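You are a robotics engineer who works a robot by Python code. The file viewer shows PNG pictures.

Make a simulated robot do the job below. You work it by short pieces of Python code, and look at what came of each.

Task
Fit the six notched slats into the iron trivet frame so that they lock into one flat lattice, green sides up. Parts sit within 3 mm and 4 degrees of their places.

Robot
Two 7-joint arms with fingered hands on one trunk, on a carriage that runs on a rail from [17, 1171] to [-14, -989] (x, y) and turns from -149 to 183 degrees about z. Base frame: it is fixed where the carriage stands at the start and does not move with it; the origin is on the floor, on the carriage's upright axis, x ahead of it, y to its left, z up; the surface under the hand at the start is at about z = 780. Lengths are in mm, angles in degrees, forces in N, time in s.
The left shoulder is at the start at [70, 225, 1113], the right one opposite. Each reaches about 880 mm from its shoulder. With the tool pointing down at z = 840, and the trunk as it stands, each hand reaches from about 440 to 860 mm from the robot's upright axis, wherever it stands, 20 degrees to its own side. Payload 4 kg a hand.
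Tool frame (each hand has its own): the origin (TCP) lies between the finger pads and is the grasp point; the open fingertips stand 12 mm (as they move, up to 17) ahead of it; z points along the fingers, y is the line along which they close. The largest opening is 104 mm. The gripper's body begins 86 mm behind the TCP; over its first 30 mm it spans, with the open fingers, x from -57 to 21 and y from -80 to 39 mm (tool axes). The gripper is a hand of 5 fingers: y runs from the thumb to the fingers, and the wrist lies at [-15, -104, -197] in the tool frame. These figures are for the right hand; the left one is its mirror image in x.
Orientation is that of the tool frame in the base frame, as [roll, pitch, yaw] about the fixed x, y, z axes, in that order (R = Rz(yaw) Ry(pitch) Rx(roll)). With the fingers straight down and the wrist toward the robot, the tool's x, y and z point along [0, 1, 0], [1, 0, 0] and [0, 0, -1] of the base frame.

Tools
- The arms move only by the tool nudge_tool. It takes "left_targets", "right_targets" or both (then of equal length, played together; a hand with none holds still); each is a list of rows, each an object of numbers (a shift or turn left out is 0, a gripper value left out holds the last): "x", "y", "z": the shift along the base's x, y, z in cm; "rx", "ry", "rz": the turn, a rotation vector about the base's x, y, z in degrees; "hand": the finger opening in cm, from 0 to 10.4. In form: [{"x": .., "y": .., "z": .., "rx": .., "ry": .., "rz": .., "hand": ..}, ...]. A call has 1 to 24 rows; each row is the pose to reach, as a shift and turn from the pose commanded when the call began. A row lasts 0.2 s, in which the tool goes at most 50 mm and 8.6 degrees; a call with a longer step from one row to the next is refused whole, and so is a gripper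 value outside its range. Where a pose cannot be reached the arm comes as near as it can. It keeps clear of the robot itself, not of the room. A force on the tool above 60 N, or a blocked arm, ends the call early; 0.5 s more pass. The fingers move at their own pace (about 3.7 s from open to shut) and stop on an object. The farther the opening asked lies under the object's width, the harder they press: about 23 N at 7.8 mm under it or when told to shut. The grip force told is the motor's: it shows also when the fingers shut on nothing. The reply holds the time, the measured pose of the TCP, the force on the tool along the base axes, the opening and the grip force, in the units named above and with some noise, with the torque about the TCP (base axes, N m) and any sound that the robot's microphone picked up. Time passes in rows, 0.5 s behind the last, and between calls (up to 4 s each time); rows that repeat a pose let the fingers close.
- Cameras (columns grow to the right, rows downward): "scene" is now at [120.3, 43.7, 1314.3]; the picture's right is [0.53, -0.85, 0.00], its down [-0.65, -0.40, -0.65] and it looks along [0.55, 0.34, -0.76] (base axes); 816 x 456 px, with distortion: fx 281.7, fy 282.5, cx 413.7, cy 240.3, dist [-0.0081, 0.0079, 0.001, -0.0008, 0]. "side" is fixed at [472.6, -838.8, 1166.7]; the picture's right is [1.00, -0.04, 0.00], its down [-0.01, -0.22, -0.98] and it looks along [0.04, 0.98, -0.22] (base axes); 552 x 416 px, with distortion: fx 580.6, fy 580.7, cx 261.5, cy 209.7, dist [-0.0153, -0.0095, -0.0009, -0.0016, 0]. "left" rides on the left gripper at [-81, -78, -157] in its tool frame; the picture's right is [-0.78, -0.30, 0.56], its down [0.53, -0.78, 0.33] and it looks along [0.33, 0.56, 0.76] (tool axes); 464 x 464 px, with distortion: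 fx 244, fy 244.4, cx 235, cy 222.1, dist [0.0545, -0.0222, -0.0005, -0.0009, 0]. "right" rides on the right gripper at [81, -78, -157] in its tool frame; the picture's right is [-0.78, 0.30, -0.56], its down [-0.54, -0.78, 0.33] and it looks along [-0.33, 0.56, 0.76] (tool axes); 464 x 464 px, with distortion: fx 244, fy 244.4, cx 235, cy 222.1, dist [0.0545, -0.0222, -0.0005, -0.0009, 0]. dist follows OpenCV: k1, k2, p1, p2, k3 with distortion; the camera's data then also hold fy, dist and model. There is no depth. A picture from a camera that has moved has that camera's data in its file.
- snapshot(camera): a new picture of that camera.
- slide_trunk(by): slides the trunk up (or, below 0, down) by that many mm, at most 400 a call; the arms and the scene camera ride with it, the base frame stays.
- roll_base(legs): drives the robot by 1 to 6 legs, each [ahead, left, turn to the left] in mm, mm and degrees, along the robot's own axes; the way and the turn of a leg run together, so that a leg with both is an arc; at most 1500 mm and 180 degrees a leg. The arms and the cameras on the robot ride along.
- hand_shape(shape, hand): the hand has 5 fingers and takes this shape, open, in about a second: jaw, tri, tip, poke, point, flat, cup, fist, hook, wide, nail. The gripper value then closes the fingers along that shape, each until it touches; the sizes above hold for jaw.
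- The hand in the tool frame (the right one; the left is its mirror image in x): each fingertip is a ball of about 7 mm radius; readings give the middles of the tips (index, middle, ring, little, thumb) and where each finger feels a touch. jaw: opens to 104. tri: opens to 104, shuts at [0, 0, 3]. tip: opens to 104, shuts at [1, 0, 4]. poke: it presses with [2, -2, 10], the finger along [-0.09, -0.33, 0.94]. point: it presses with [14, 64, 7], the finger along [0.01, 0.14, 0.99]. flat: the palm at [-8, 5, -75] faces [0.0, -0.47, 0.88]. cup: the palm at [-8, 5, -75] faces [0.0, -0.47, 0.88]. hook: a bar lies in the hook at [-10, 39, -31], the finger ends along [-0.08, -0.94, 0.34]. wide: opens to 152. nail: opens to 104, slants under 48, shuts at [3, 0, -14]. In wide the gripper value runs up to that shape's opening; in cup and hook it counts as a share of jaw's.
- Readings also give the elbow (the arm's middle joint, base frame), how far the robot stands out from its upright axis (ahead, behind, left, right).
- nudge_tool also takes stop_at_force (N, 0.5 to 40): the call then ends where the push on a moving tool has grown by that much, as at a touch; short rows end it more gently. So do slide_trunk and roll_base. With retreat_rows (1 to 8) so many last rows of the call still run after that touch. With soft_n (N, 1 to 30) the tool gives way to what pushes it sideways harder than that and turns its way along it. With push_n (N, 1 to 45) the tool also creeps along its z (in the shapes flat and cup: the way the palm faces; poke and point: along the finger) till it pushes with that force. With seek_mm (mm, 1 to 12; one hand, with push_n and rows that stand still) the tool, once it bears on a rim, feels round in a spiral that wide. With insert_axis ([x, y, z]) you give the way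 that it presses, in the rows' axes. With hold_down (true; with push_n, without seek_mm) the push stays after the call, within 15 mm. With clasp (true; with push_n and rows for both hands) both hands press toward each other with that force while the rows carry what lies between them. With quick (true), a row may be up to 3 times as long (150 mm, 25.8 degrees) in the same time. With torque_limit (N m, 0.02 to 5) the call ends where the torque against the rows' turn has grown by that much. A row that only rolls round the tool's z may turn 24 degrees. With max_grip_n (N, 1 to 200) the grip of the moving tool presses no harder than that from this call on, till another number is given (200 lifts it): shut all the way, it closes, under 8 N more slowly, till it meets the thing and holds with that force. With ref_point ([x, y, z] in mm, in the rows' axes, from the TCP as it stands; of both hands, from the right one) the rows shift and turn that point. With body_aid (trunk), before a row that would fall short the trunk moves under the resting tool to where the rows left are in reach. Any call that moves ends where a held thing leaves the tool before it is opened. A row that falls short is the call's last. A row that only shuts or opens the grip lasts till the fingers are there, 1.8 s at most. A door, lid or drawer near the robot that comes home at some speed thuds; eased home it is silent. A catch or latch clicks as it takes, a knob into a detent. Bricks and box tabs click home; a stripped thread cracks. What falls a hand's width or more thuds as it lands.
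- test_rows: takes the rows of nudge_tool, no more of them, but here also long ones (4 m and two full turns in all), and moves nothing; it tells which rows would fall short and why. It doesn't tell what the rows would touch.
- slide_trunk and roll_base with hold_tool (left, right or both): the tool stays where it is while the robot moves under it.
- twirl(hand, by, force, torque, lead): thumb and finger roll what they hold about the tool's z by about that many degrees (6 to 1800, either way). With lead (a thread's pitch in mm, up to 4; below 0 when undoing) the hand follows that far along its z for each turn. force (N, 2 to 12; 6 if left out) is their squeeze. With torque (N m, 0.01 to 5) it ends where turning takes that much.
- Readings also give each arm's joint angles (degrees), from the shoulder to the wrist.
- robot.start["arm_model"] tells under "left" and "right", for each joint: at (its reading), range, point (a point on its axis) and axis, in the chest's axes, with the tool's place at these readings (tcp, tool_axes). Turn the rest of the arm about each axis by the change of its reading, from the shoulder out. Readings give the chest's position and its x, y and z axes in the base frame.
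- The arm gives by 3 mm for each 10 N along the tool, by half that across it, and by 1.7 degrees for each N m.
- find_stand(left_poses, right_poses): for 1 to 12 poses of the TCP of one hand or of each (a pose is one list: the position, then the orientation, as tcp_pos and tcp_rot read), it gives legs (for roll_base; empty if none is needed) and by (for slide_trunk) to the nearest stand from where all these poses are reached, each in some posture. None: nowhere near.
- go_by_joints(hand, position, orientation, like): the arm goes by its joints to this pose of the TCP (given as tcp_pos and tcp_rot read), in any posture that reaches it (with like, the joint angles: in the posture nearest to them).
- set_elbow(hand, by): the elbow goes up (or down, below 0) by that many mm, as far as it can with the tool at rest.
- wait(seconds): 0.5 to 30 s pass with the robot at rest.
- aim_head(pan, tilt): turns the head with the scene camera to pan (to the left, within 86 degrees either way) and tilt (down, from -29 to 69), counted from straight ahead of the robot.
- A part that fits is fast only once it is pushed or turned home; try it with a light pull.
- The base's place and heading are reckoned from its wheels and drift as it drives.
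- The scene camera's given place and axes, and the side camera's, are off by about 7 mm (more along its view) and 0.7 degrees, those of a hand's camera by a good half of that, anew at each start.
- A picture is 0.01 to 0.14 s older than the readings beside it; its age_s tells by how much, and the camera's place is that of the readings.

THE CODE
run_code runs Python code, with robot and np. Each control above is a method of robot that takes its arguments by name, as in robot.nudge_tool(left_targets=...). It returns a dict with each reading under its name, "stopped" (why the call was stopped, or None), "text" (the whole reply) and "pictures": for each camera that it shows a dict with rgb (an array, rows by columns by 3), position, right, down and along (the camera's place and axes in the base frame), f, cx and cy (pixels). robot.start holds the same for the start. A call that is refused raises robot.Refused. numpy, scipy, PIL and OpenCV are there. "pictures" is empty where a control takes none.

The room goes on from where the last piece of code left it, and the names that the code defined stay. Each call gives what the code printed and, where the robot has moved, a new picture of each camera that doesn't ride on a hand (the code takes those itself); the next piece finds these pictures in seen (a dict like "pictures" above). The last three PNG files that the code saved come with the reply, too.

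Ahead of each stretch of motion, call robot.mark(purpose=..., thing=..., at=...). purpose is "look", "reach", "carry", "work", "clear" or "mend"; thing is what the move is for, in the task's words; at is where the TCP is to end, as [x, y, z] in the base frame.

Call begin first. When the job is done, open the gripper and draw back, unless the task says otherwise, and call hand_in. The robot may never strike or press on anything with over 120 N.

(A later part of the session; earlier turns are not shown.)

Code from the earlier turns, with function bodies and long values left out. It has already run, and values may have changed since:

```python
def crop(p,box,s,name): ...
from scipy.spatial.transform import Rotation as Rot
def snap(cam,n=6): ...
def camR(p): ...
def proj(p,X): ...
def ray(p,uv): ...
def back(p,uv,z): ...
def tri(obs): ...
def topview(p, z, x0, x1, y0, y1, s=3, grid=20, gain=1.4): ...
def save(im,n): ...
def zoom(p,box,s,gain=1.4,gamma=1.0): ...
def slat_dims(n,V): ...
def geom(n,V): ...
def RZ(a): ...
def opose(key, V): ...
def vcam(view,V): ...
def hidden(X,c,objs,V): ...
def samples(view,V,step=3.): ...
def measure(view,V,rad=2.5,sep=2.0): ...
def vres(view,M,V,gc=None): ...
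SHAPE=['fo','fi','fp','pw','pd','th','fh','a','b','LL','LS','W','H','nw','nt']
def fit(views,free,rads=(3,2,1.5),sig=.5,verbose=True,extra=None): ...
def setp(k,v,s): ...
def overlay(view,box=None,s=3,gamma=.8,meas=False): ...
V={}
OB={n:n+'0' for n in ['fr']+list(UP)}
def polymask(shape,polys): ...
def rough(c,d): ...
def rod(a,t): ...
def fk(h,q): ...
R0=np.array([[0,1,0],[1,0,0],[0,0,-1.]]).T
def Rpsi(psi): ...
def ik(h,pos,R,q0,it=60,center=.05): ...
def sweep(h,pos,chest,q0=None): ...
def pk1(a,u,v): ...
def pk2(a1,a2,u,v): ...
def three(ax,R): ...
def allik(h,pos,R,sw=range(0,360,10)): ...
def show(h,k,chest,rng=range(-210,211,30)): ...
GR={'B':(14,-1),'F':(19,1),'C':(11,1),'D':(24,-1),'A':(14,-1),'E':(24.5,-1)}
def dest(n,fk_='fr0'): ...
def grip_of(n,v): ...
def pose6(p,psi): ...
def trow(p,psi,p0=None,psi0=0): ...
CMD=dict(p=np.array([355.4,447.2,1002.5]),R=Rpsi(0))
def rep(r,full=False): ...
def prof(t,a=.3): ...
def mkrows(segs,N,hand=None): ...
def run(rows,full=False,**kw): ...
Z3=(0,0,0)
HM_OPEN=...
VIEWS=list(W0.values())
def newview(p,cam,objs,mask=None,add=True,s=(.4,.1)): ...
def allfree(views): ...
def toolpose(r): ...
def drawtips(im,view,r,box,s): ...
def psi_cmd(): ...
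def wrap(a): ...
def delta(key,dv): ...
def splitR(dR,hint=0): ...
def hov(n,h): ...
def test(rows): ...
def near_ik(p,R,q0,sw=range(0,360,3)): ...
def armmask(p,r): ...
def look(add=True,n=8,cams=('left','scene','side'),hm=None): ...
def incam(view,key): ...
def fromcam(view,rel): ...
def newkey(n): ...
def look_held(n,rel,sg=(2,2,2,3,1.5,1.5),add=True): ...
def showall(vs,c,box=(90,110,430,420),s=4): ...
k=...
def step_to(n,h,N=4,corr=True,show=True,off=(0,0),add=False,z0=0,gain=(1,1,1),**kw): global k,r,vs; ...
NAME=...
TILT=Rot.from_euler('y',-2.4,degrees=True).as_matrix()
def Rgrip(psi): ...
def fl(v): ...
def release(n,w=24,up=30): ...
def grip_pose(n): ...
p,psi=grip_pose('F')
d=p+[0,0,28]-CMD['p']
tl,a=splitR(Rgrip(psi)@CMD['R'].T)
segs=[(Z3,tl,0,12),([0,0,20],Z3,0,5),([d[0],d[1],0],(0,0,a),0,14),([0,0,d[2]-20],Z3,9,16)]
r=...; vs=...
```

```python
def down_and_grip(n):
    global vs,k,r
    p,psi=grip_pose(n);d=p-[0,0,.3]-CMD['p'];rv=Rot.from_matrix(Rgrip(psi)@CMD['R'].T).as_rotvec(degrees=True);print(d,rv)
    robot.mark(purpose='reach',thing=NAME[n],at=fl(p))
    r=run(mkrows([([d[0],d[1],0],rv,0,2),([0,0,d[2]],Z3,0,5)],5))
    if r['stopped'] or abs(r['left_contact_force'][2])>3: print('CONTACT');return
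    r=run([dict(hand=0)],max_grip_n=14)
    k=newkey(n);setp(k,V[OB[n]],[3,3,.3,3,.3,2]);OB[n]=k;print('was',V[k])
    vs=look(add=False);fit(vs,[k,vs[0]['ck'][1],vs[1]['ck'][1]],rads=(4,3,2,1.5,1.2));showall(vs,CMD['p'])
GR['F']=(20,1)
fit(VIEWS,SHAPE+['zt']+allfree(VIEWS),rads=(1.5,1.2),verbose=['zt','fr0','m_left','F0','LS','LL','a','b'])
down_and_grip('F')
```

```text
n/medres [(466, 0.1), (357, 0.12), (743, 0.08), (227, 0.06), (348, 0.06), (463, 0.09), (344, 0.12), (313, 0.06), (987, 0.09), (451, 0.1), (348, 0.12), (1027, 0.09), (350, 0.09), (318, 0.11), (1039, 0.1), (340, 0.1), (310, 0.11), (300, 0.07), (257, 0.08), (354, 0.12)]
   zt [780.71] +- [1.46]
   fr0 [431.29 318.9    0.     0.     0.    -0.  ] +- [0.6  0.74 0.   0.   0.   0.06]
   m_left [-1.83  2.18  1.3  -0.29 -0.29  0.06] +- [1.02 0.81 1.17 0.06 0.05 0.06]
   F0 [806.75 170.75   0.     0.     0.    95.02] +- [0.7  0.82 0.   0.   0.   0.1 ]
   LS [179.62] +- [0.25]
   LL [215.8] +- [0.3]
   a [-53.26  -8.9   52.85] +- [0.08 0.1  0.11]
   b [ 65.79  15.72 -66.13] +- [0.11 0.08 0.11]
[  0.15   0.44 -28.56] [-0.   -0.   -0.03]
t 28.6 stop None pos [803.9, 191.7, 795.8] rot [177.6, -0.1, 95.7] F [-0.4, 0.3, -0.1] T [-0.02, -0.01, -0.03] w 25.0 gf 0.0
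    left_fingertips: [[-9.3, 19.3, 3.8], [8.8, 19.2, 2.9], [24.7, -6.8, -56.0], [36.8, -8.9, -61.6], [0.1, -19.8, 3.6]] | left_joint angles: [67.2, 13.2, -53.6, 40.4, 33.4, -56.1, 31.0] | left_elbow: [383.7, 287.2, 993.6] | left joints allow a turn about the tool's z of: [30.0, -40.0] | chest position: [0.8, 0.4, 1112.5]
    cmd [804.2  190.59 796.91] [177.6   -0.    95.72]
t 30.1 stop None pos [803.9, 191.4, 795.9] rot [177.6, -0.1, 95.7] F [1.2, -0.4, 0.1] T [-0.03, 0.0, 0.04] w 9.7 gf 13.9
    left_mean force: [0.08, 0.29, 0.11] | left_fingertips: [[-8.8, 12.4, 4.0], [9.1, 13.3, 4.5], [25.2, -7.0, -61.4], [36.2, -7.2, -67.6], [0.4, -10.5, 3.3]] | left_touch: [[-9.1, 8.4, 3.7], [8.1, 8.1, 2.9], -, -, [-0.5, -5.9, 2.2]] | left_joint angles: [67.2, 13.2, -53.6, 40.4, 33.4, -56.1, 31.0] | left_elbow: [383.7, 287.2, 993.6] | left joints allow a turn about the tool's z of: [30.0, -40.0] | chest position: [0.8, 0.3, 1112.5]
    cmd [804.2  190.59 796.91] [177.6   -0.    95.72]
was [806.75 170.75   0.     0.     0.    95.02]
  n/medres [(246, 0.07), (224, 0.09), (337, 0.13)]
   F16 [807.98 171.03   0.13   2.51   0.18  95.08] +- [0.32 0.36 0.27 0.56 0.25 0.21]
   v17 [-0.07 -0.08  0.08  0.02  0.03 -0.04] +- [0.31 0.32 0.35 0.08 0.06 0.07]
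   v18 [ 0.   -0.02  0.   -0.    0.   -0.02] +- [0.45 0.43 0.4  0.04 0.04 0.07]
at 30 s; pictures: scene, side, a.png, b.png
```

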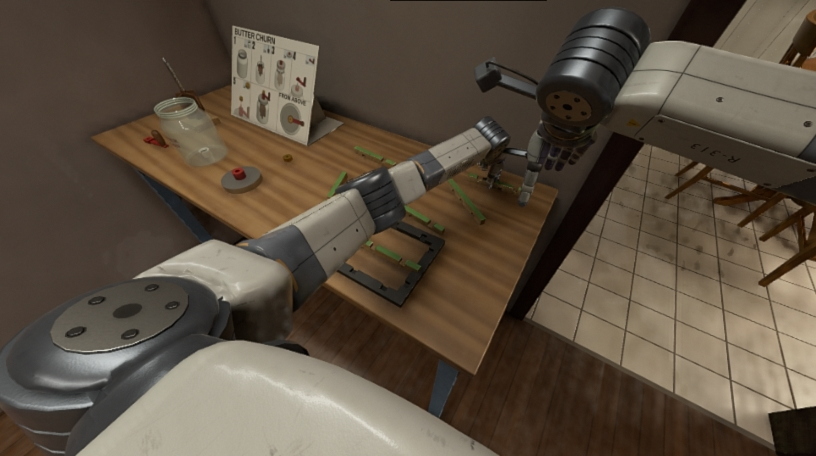

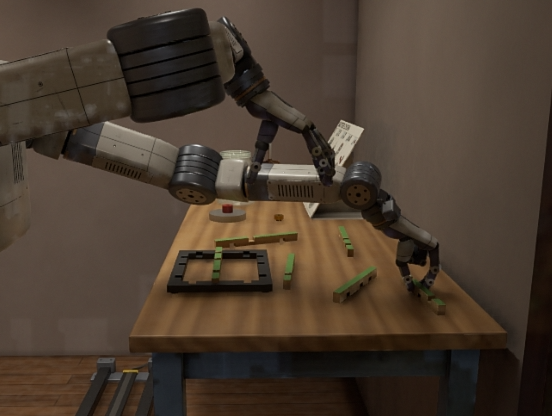

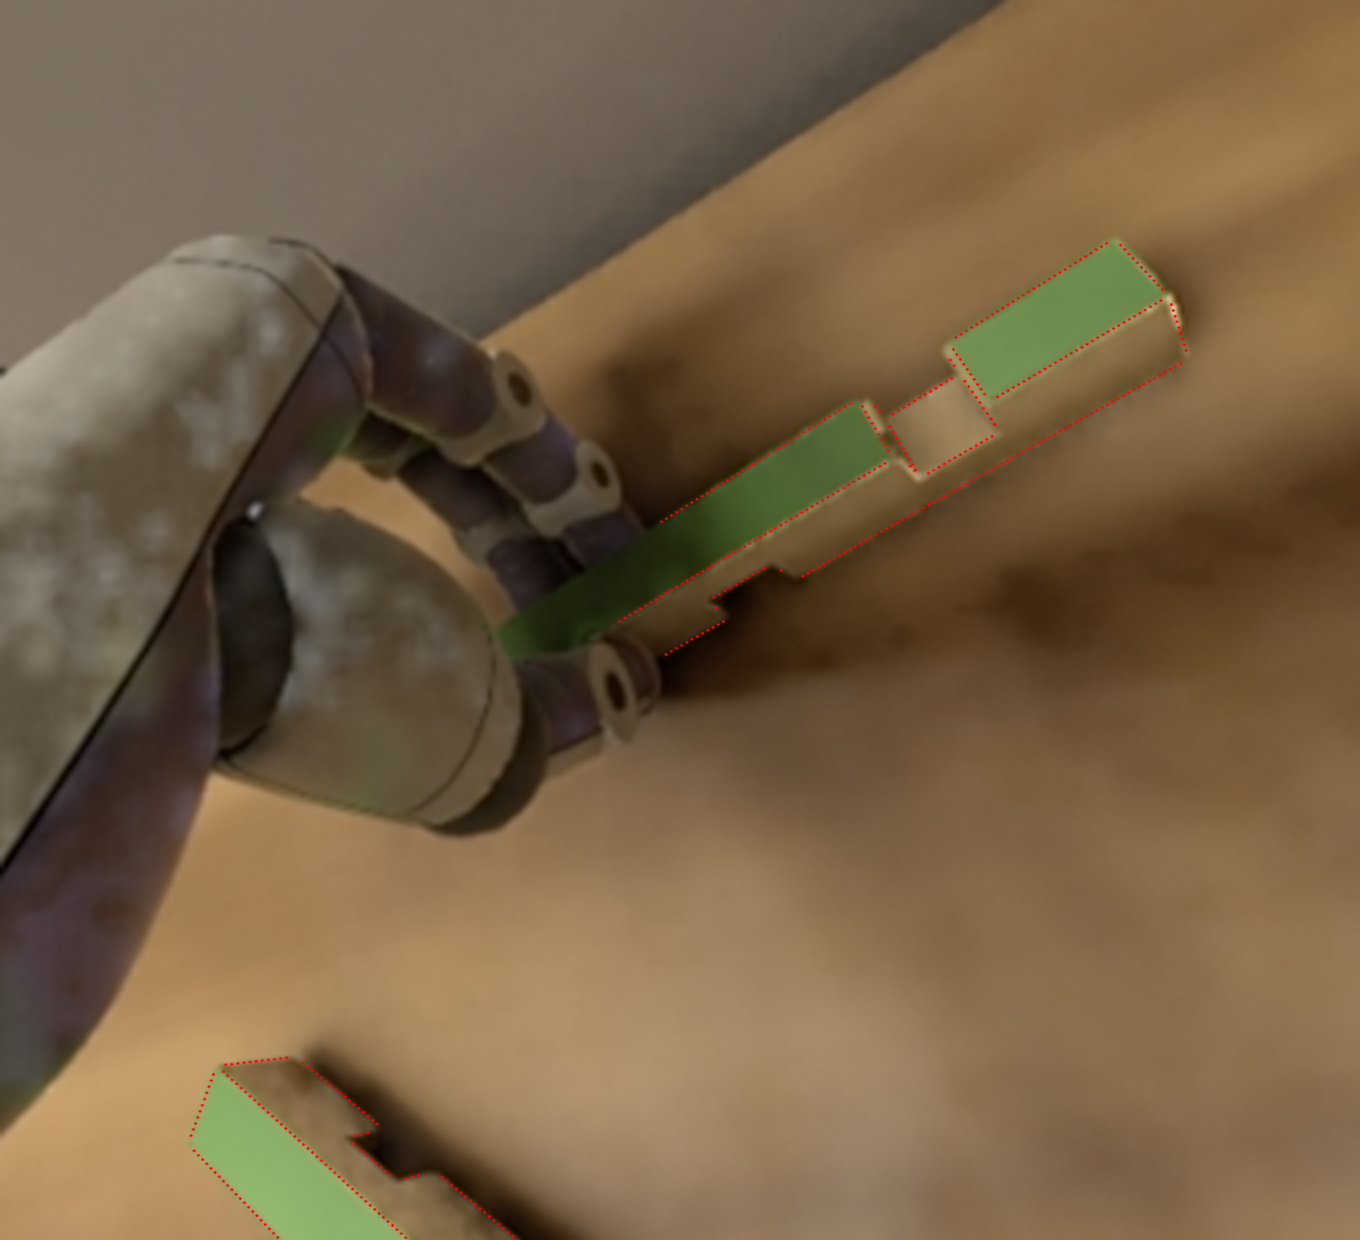

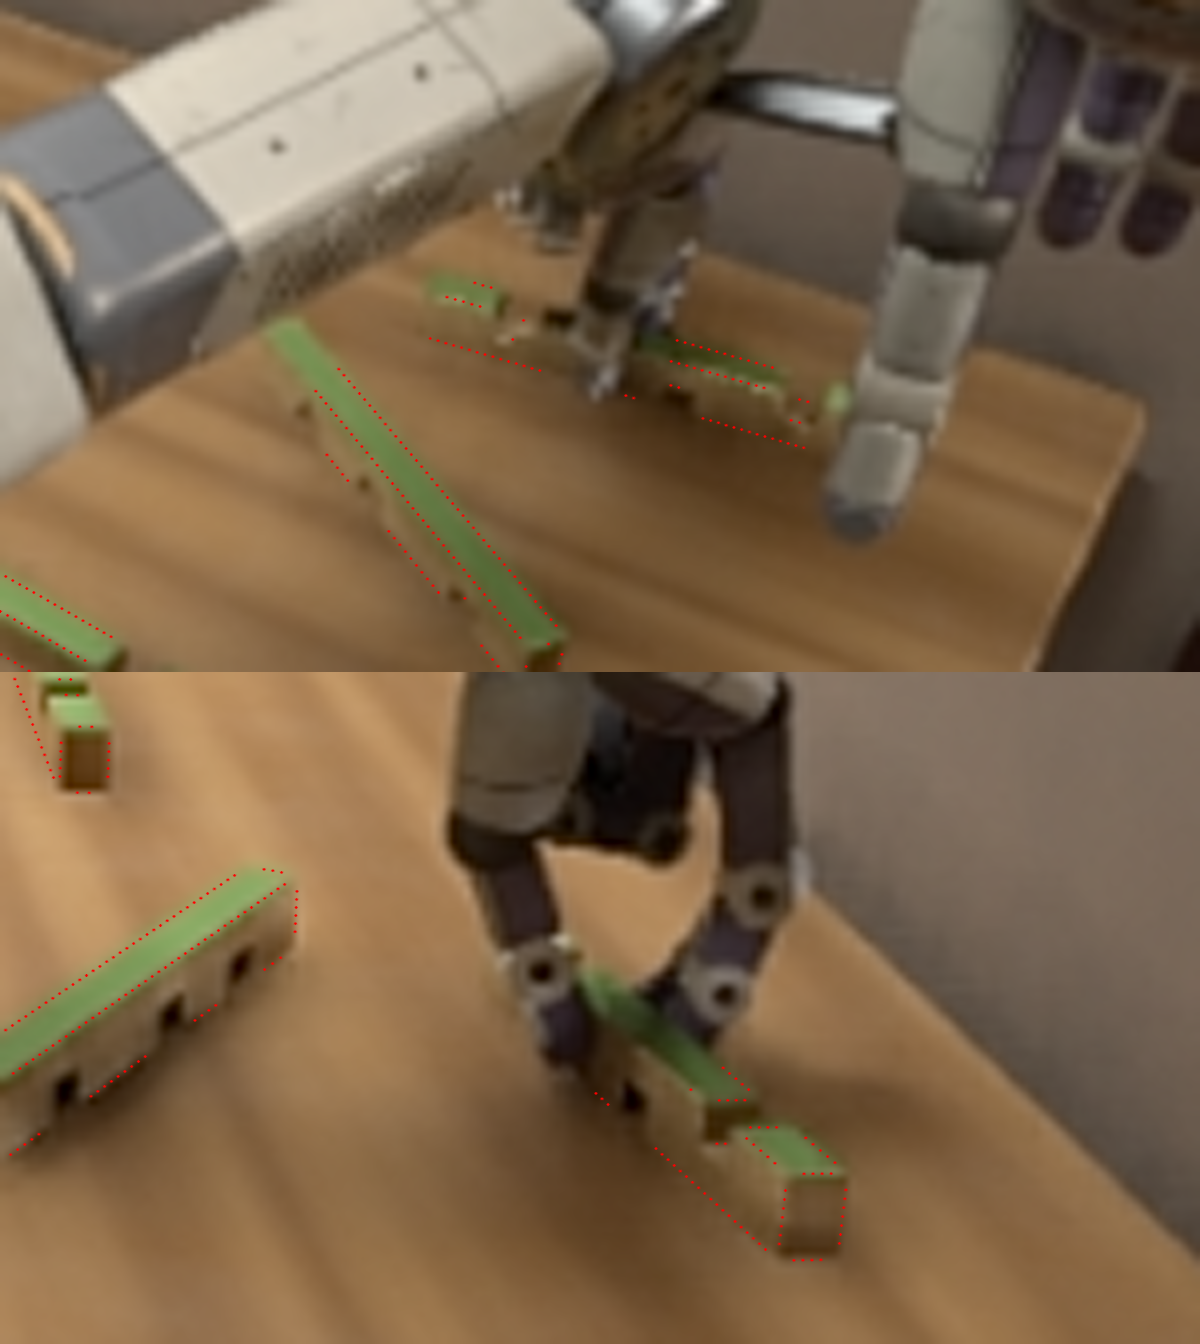

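```python
def carry(n,hint,N,h=25,lift=55,rollgain=.5,go=True,t0=3,acc=.3,**kw):
    global vs,k,r
    rel=incam(vs[0],k);tgt=hov(n,h);tgt[3]=V[k][3]*(1-rollgain)
    d,dR=delta(k,tgt);tl,a=splitR(dR,hint);print(d,tl,a)
    segs=[([0,0,lift],Z3,0,5),(Z3,tl,3,10),([d[0],d[1],0],(0,0,a),t0,N-3,acc),([0,0,d[2]-lift],Z3,N-5,N)]
    rows=mkrows(segs,N)
    if test((rows+[dict(rows[-1],z=rows[-1]['z']-h/10)])[-24:]) and go:
        robot.mark(purpose='carry',thing=NAME[n],at=fl(CMD['p']+d-[0,0,h]))
        r=run(rows,**kw)
        vs,k=look_held(n,rel);e=V[k]-hov(n,0);e[5]=wrap(e[5]);print('err',e);showall(vs,CMD['p'])
carry('F',-95,22)
```

```text
[-353.15   64.57   33.64] [ 0.29 -1.23 -0.  ] -95.0825781682675
every row is in reach
t 34.9 stop None pos [451.4, 255.7, 830.6] rot [176.5, 0.0, 0.5] F [-0.2, -0.5, 0.5] T [0.01, -0.01, 0.01] w 10.3 gf 14.4
    left_fingertips: [[-8.8, 12.4, 4.0], [9.1, 13.3, 4.5], [26.3, -4.7, -66.2], [37.0, -5.0, -70.0], [0.7, -12.1, 3.3]] | left_touch: [[-8.9, 7.3, 2.7], [10.0, 7.9, 3.2], -, -, [-0.5, -5.6, 2.2]] | left_joint angles: [39.4, 63.9, -42.3, 105.5, 105.7, -74.0, -61.2] | left_elbow: [182.6, 521.4, 996.6] | left joints allow a turn about the tool's z of: [140.0, -190.0] | chest position: [0.8, 0.3, 1112.6]
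    cmd [451.05 255.16 830.55] [176.34  -0.17   0.64]
pred [432.23 253.16  33.52   1.49   0.32  -0.1 ]
  n/medres [(884, 0.11), (324, 0.09), (304, 0.11)]
   F17 [433.45 255.73  34.15   0.43   0.16  -1.32] +- [0.12 0.18 0.23 0.33 0.23 0.15]
   v19 [ 0.07  1.41 -0.95  0.09  0.06 -0.14] +- [0.13 0.17 0.1  0.05 0.04 0.02]
   v20 [-0.11 -0.02 -0.02  0.01  0.    0.01] +- [0.44 0.44 0.36 0.04 0.04 0.06]
err [ 2.17  2.96 25.4   0.43  0.16 -1.32]
at 35 s; pictures: scene, side, a.png, b.png
```

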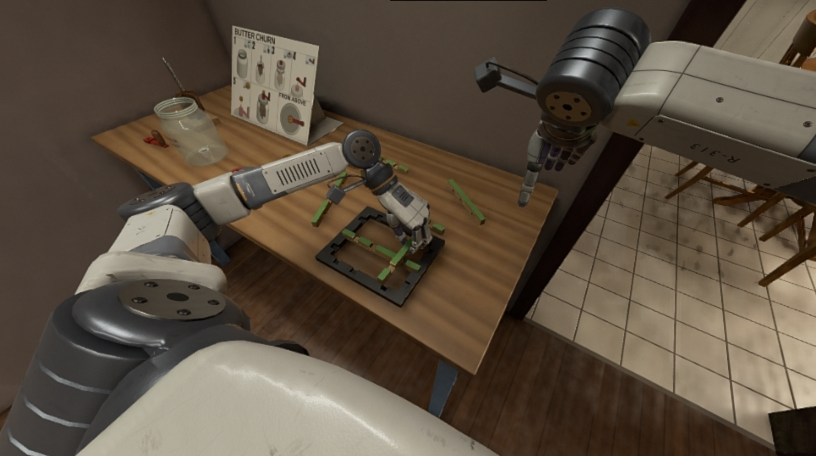

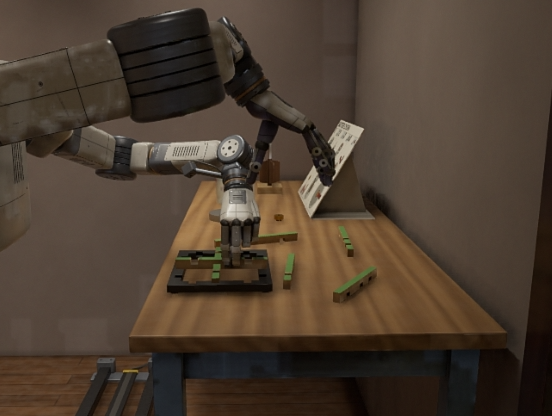

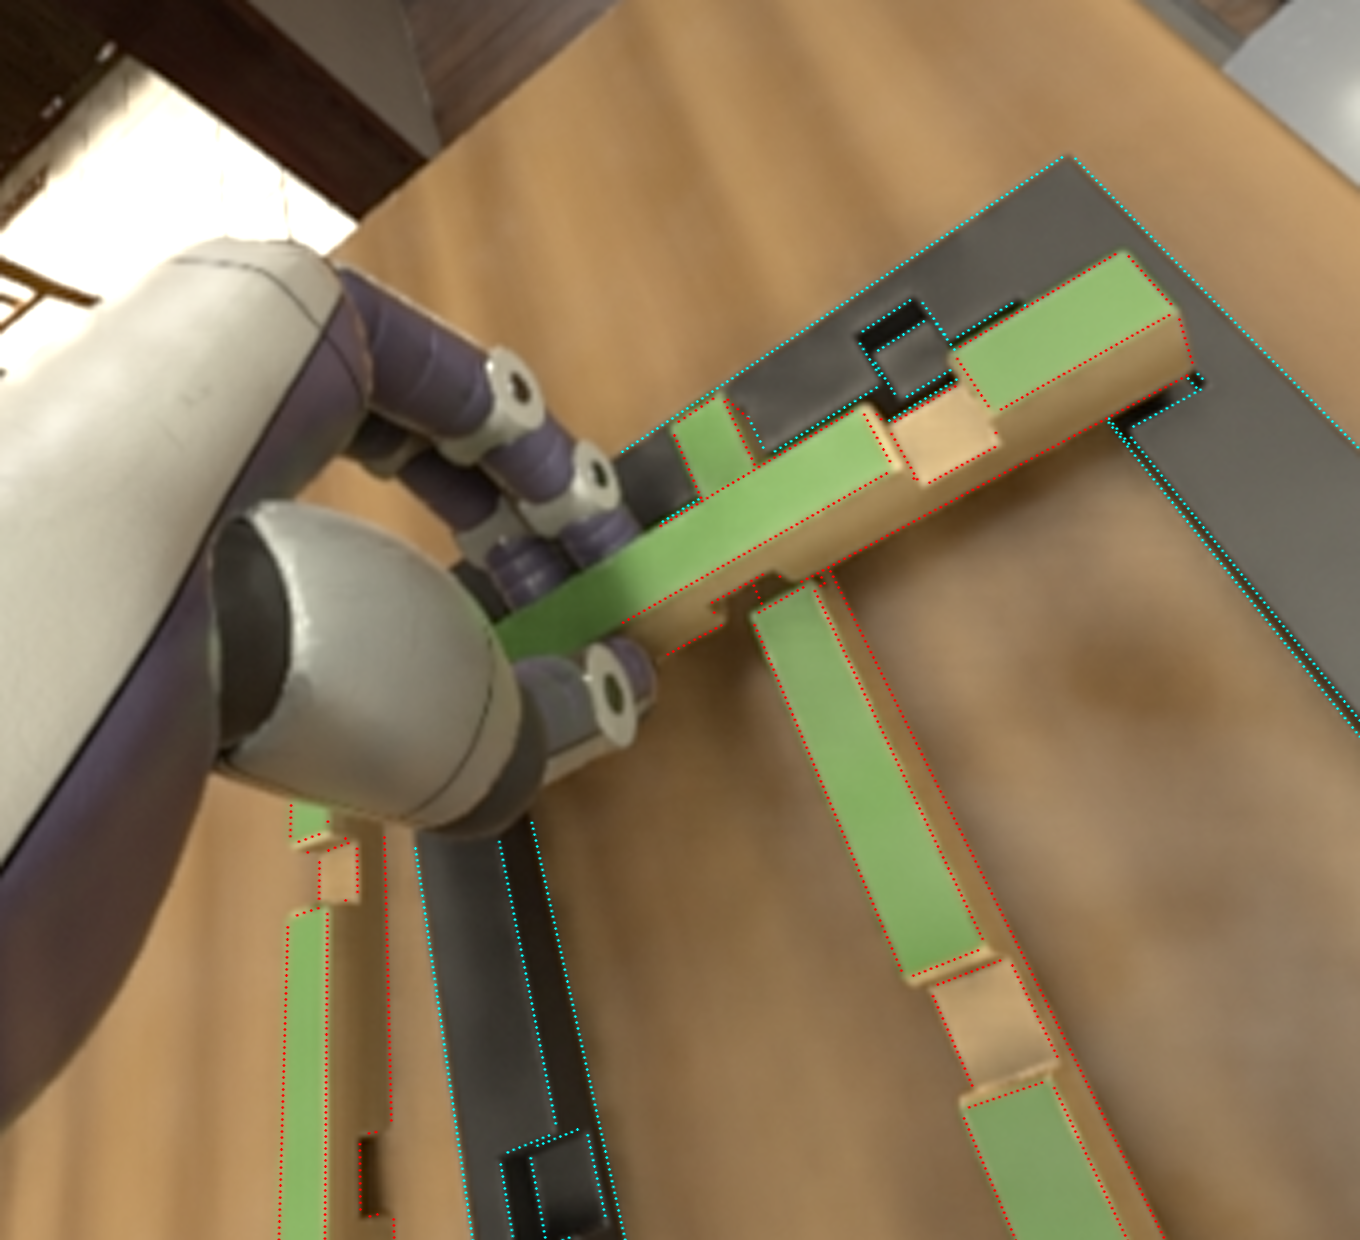

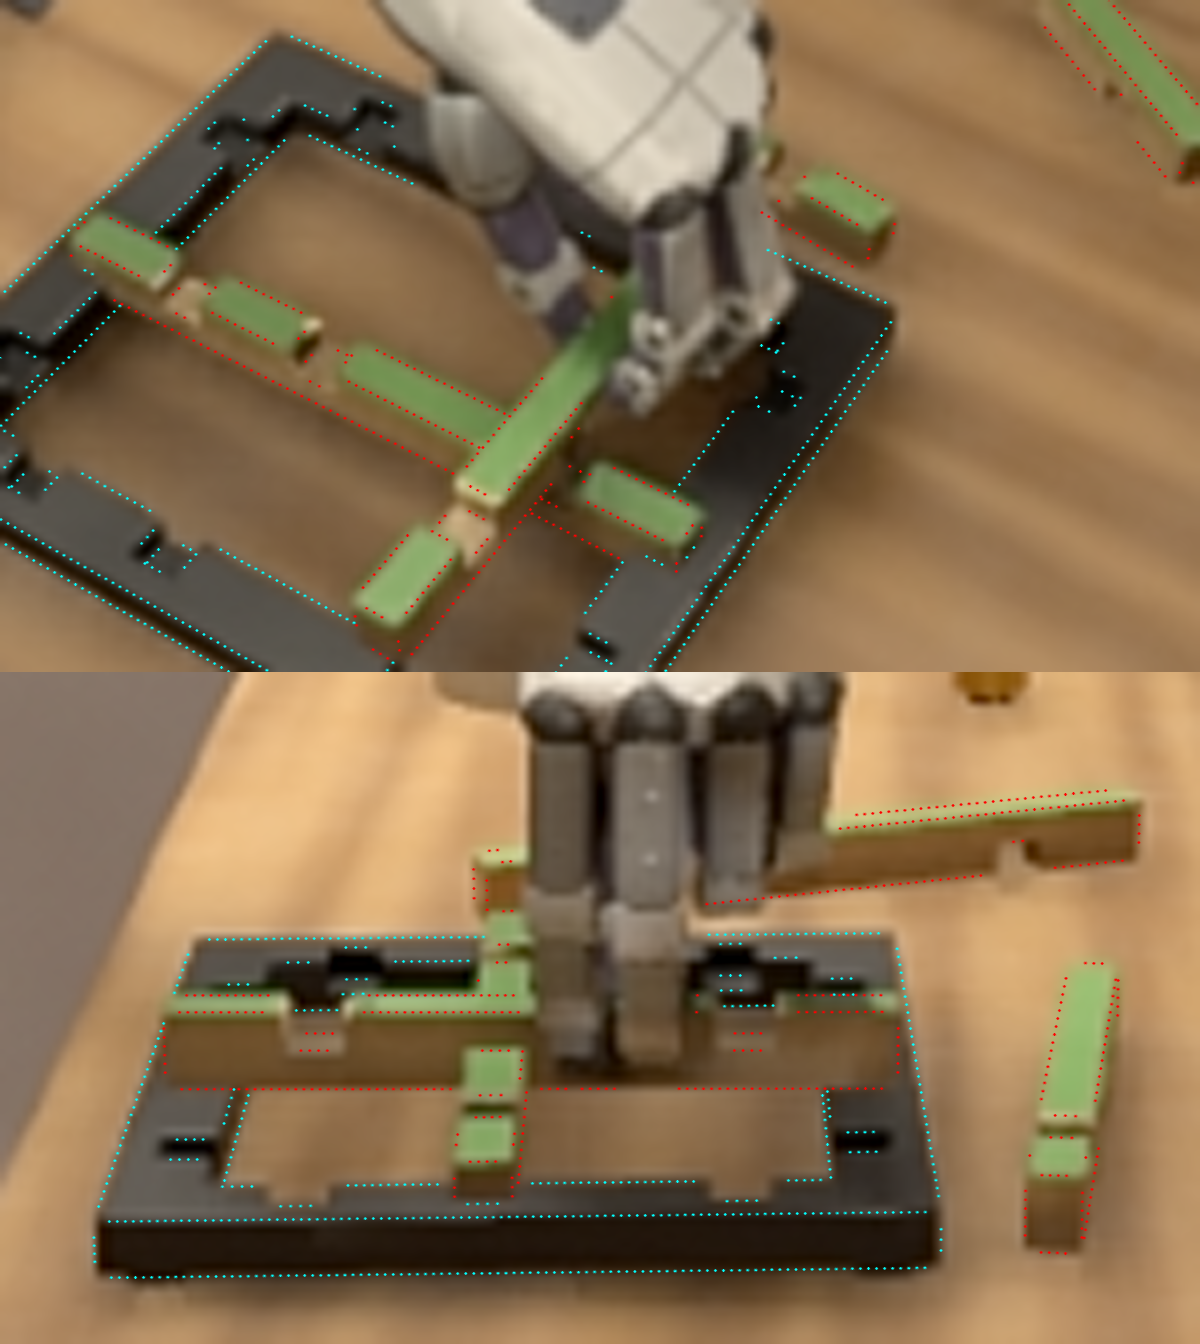

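```python
fit(VIEWS,SHAPE+['zt']+allfree(VIEWS),rads=(1.5,1.2),verbose=['zt','fr0','m_left','Bp',k,'LS','LL','a','b','W','H'])
print('err',V[k]-hov('F',0))
e=step_to('F',13,6,z0=1,stop_at_force=3,add=True)
```

```text
n/medres [(464, 0.09), (357, 0.12), (743, 0.08), (225, 0.06), (347, 0.06), (460, 0.09), (343, 0.12), (313, 0.06), (986, 0.09), (450, 0.1), (348, 0.12), (1026, 0.09), (349, 0.09), (318, 0.11), (1038, 0.1), (339, 0.1), (311, 0.11), (300, 0.07), (256, 0.08), (353, 0.12), (883, 0.08), (323, 0.09), (301, 0.11)]
   zt [780.84] +- [1.46]
   fr0 [430.32 318.51   0.     0.     0.     0.01] +- [0.34 0.33 0.   0.   0.   0.06]
   m_left [-1.41  2.72  0.46 -0.29 -0.29  0.05] +- [0.88 0.61 1.09 0.05 0.05 0.06]
   Bp [421.59 318.48   8.85  -0.32  -0.07 -89.99] +- [0.33 0.34 0.28 0.23 0.18 0.09]
   F17 [432.59 255.36  34.14   0.44   0.12  -1.29] +- [0.36 0.38 0.25 0.35 0.23 0.16]
   LS [179.76] +- [0.23]
   LL [215.91] +- [0.29]
   a [-53.18  -8.97  52.88] +- [0.08 0.1  0.11]
   b [ 65.81  15.72 -66.16] +- [0.11 0.08 0.1 ]
   W [13.74] +- [0.03]
   H [19.76] +- [0.08]
err [ 2.26  3.01 25.44  0.44  0.12 -1.3 ]
move [ -2.29  -2.47 -12.4 ] [-0.44 -0.12  1.3 ]
t 36.7 stop None pos [449.2, 251.9, 817.8] rot [176.2, -0.3, 1.7] F [-1.3, 1.0, -0.7] T [0.01, 0.02, -0.02] w 10.3 gf 14.1
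    left_fingertips: [[-8.2, 12.0, 3.3], [9.1, 13.3, 4.5], [26.3, -4.7, -66.2], [37.0, -5.0, -70.0], [0.7, -12.1, 3.3]] | left_touch: [[-8.3, 7.1, 2.8], [9.8, 8.0, 2.6], -, -, [0.4, -7.1, 3.6]] | left_joint angles: [37.3, 64.1, -42.6, 106.1, 104.7, -71.2, -61.0] | left_elbow: [178.4, 524.7, 995.4] | left joints allow a turn about the tool's z of: [140.0, -190.0] | chest position: [0.8, 0.4, 1112.6]
    cmd [448.76 252.69 818.15] [175.9   -0.27   1.94]
pred [431.13 251.83  21.98   0.07  -0.11  -0.1 ]
  n/medres [(895, 0.07), (326, 0.09), (297, 0.12)]
   F18 [430.28 251.98  21.68  -0.17   0.56  -1.79] +- [0.11 0.17 0.22 0.34 0.22 0.15]
   v21 [ 1.16 -0.7   0.61  0.01  0.06  0.01] +- [0.12 0.15 0.08 0.04 0.03 0.02]
   v22 [-0.1  -0.05  0.03  0.    0.    0.01] +- [0.44 0.44 0.36 0.04 0.04 0.06]
err [-0.05 -0.37 12.98 -0.17  0.56 -1.8 ]
at 37 s; pictures: scene, side, a.png, b.png
```

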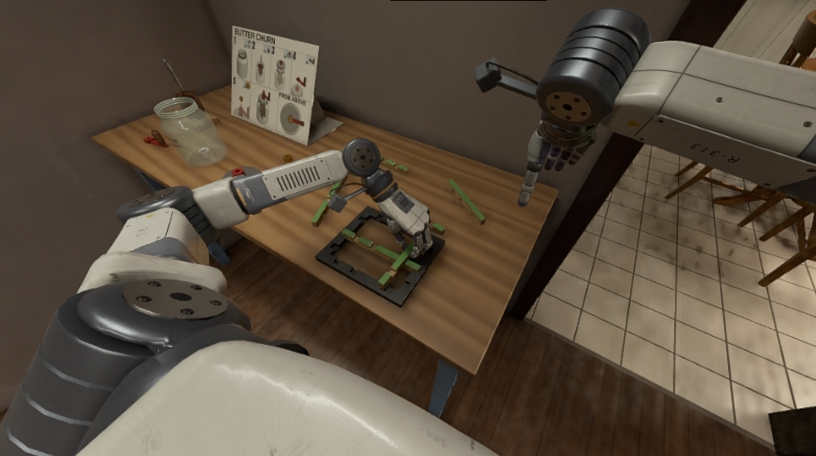

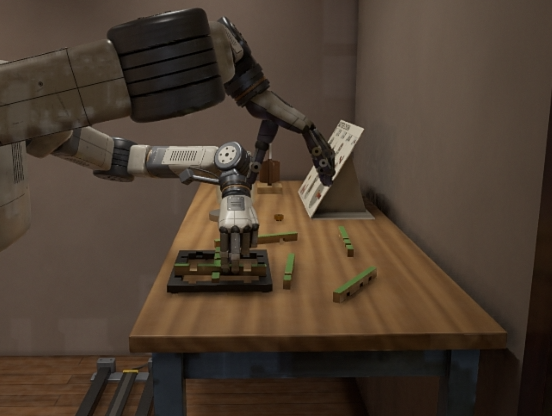

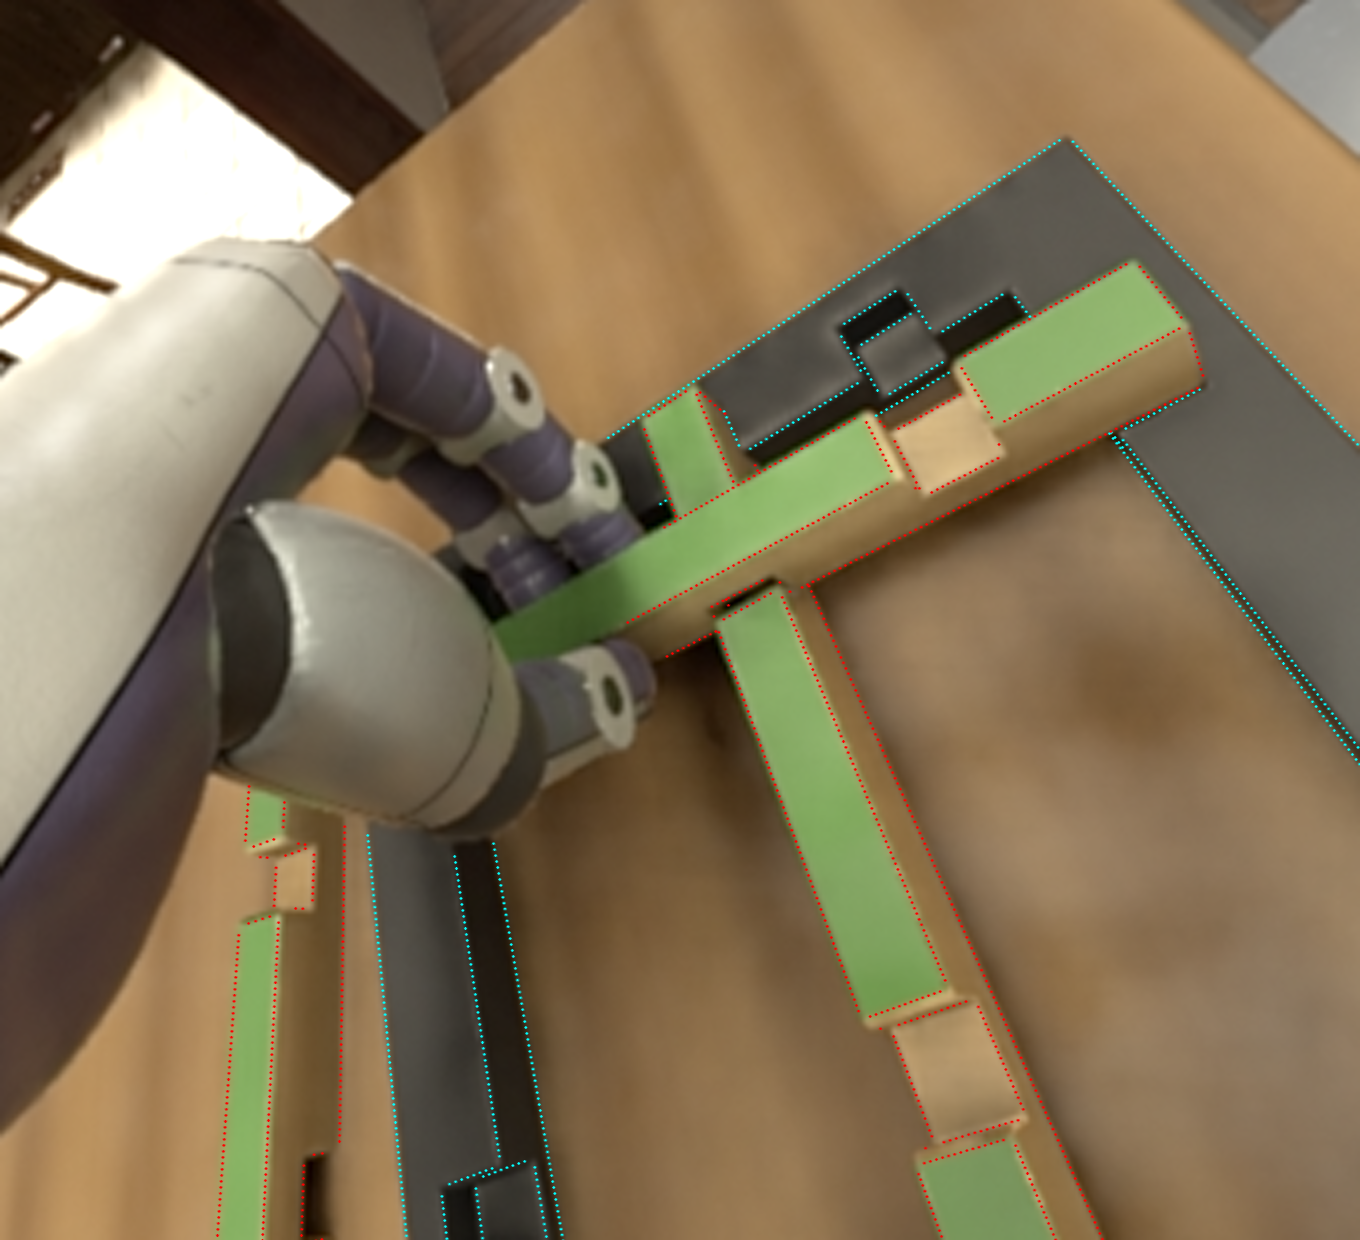

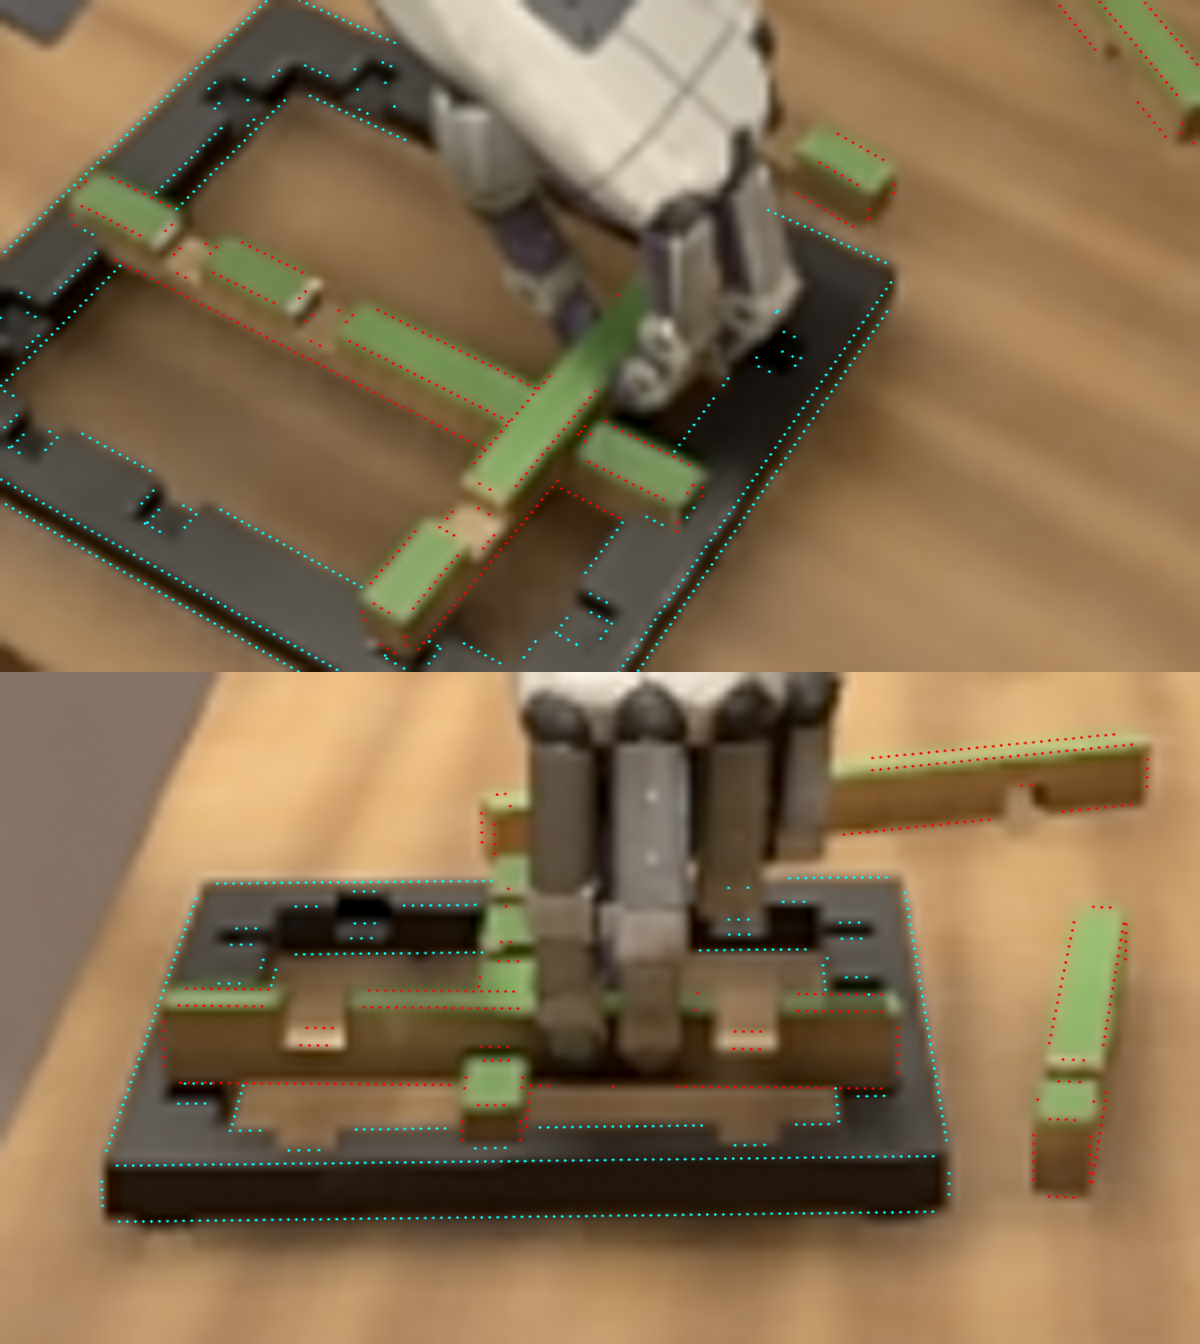

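```python
e=step_to('F',11.7,3,gain=(0,.7,1),stop_at_force=3)
```

```text
move [-0.09  0.95 -1.15] [-0.01 -0.39  1.8 ]
t 37.6 stop None pos [448.1, 253.0, 817.0] rot [175.7, -0.6, 3.9] F [-0.1, 0.7, -0.8] T [0.0, 0.03, -0.02] w 10.3 gf 13.8
    left_fingertips: [[-9.4, 12.5, 3.8], [9.1, 13.3, 4.5], [26.3, -4.7, -66.2], [37.0, -5.0, -70.0], [0.7, -12.1, 3.3]] | left_touch: [[-8.4, 7.1, 3.2], [9.8, 8.2, 3.3], -, -, [0.6, -7.7, 3.6]] | left_joint angles: [36.1, 65.2, -42.1, 107.0, 104.6, -68.9, -59.9] | left_elbow: [175.6, 526.3, 996.5] | left joints allow a turn about the tool's z of: [140.0, -190.0] | chest position: [1.0, 0.3, 1112.6]
    cmd [448.67 253.63 816.99] [175.87  -0.66   3.74]
pred [430.05 252.25  21.12  -0.61   0.34   0.42]
  n/medres [(859, 0.08), (324, 0.08), (307, 0.12)]
   F19 [430.31 252.06  20.28  -0.66  -0.04   0.65] +- [0.11 0.17 0.21 0.32 0.22 0.15]
   v23 [ 0.24  0.36  0.53 -0.01 -0.04 -0.18] +- [0.12 0.16 0.08 0.05 0.03 0.02]
   v24 [-0.1  -0.01 -0.01  0.01  0.01  0.01] +- [0.44 0.43 0.36 0.04 0.04 0.06]
err [-0.02 -0.29 11.57 -0.66 -0.04  0.65]
at 38 s; pictures: scene, side, a.png, b.png
```

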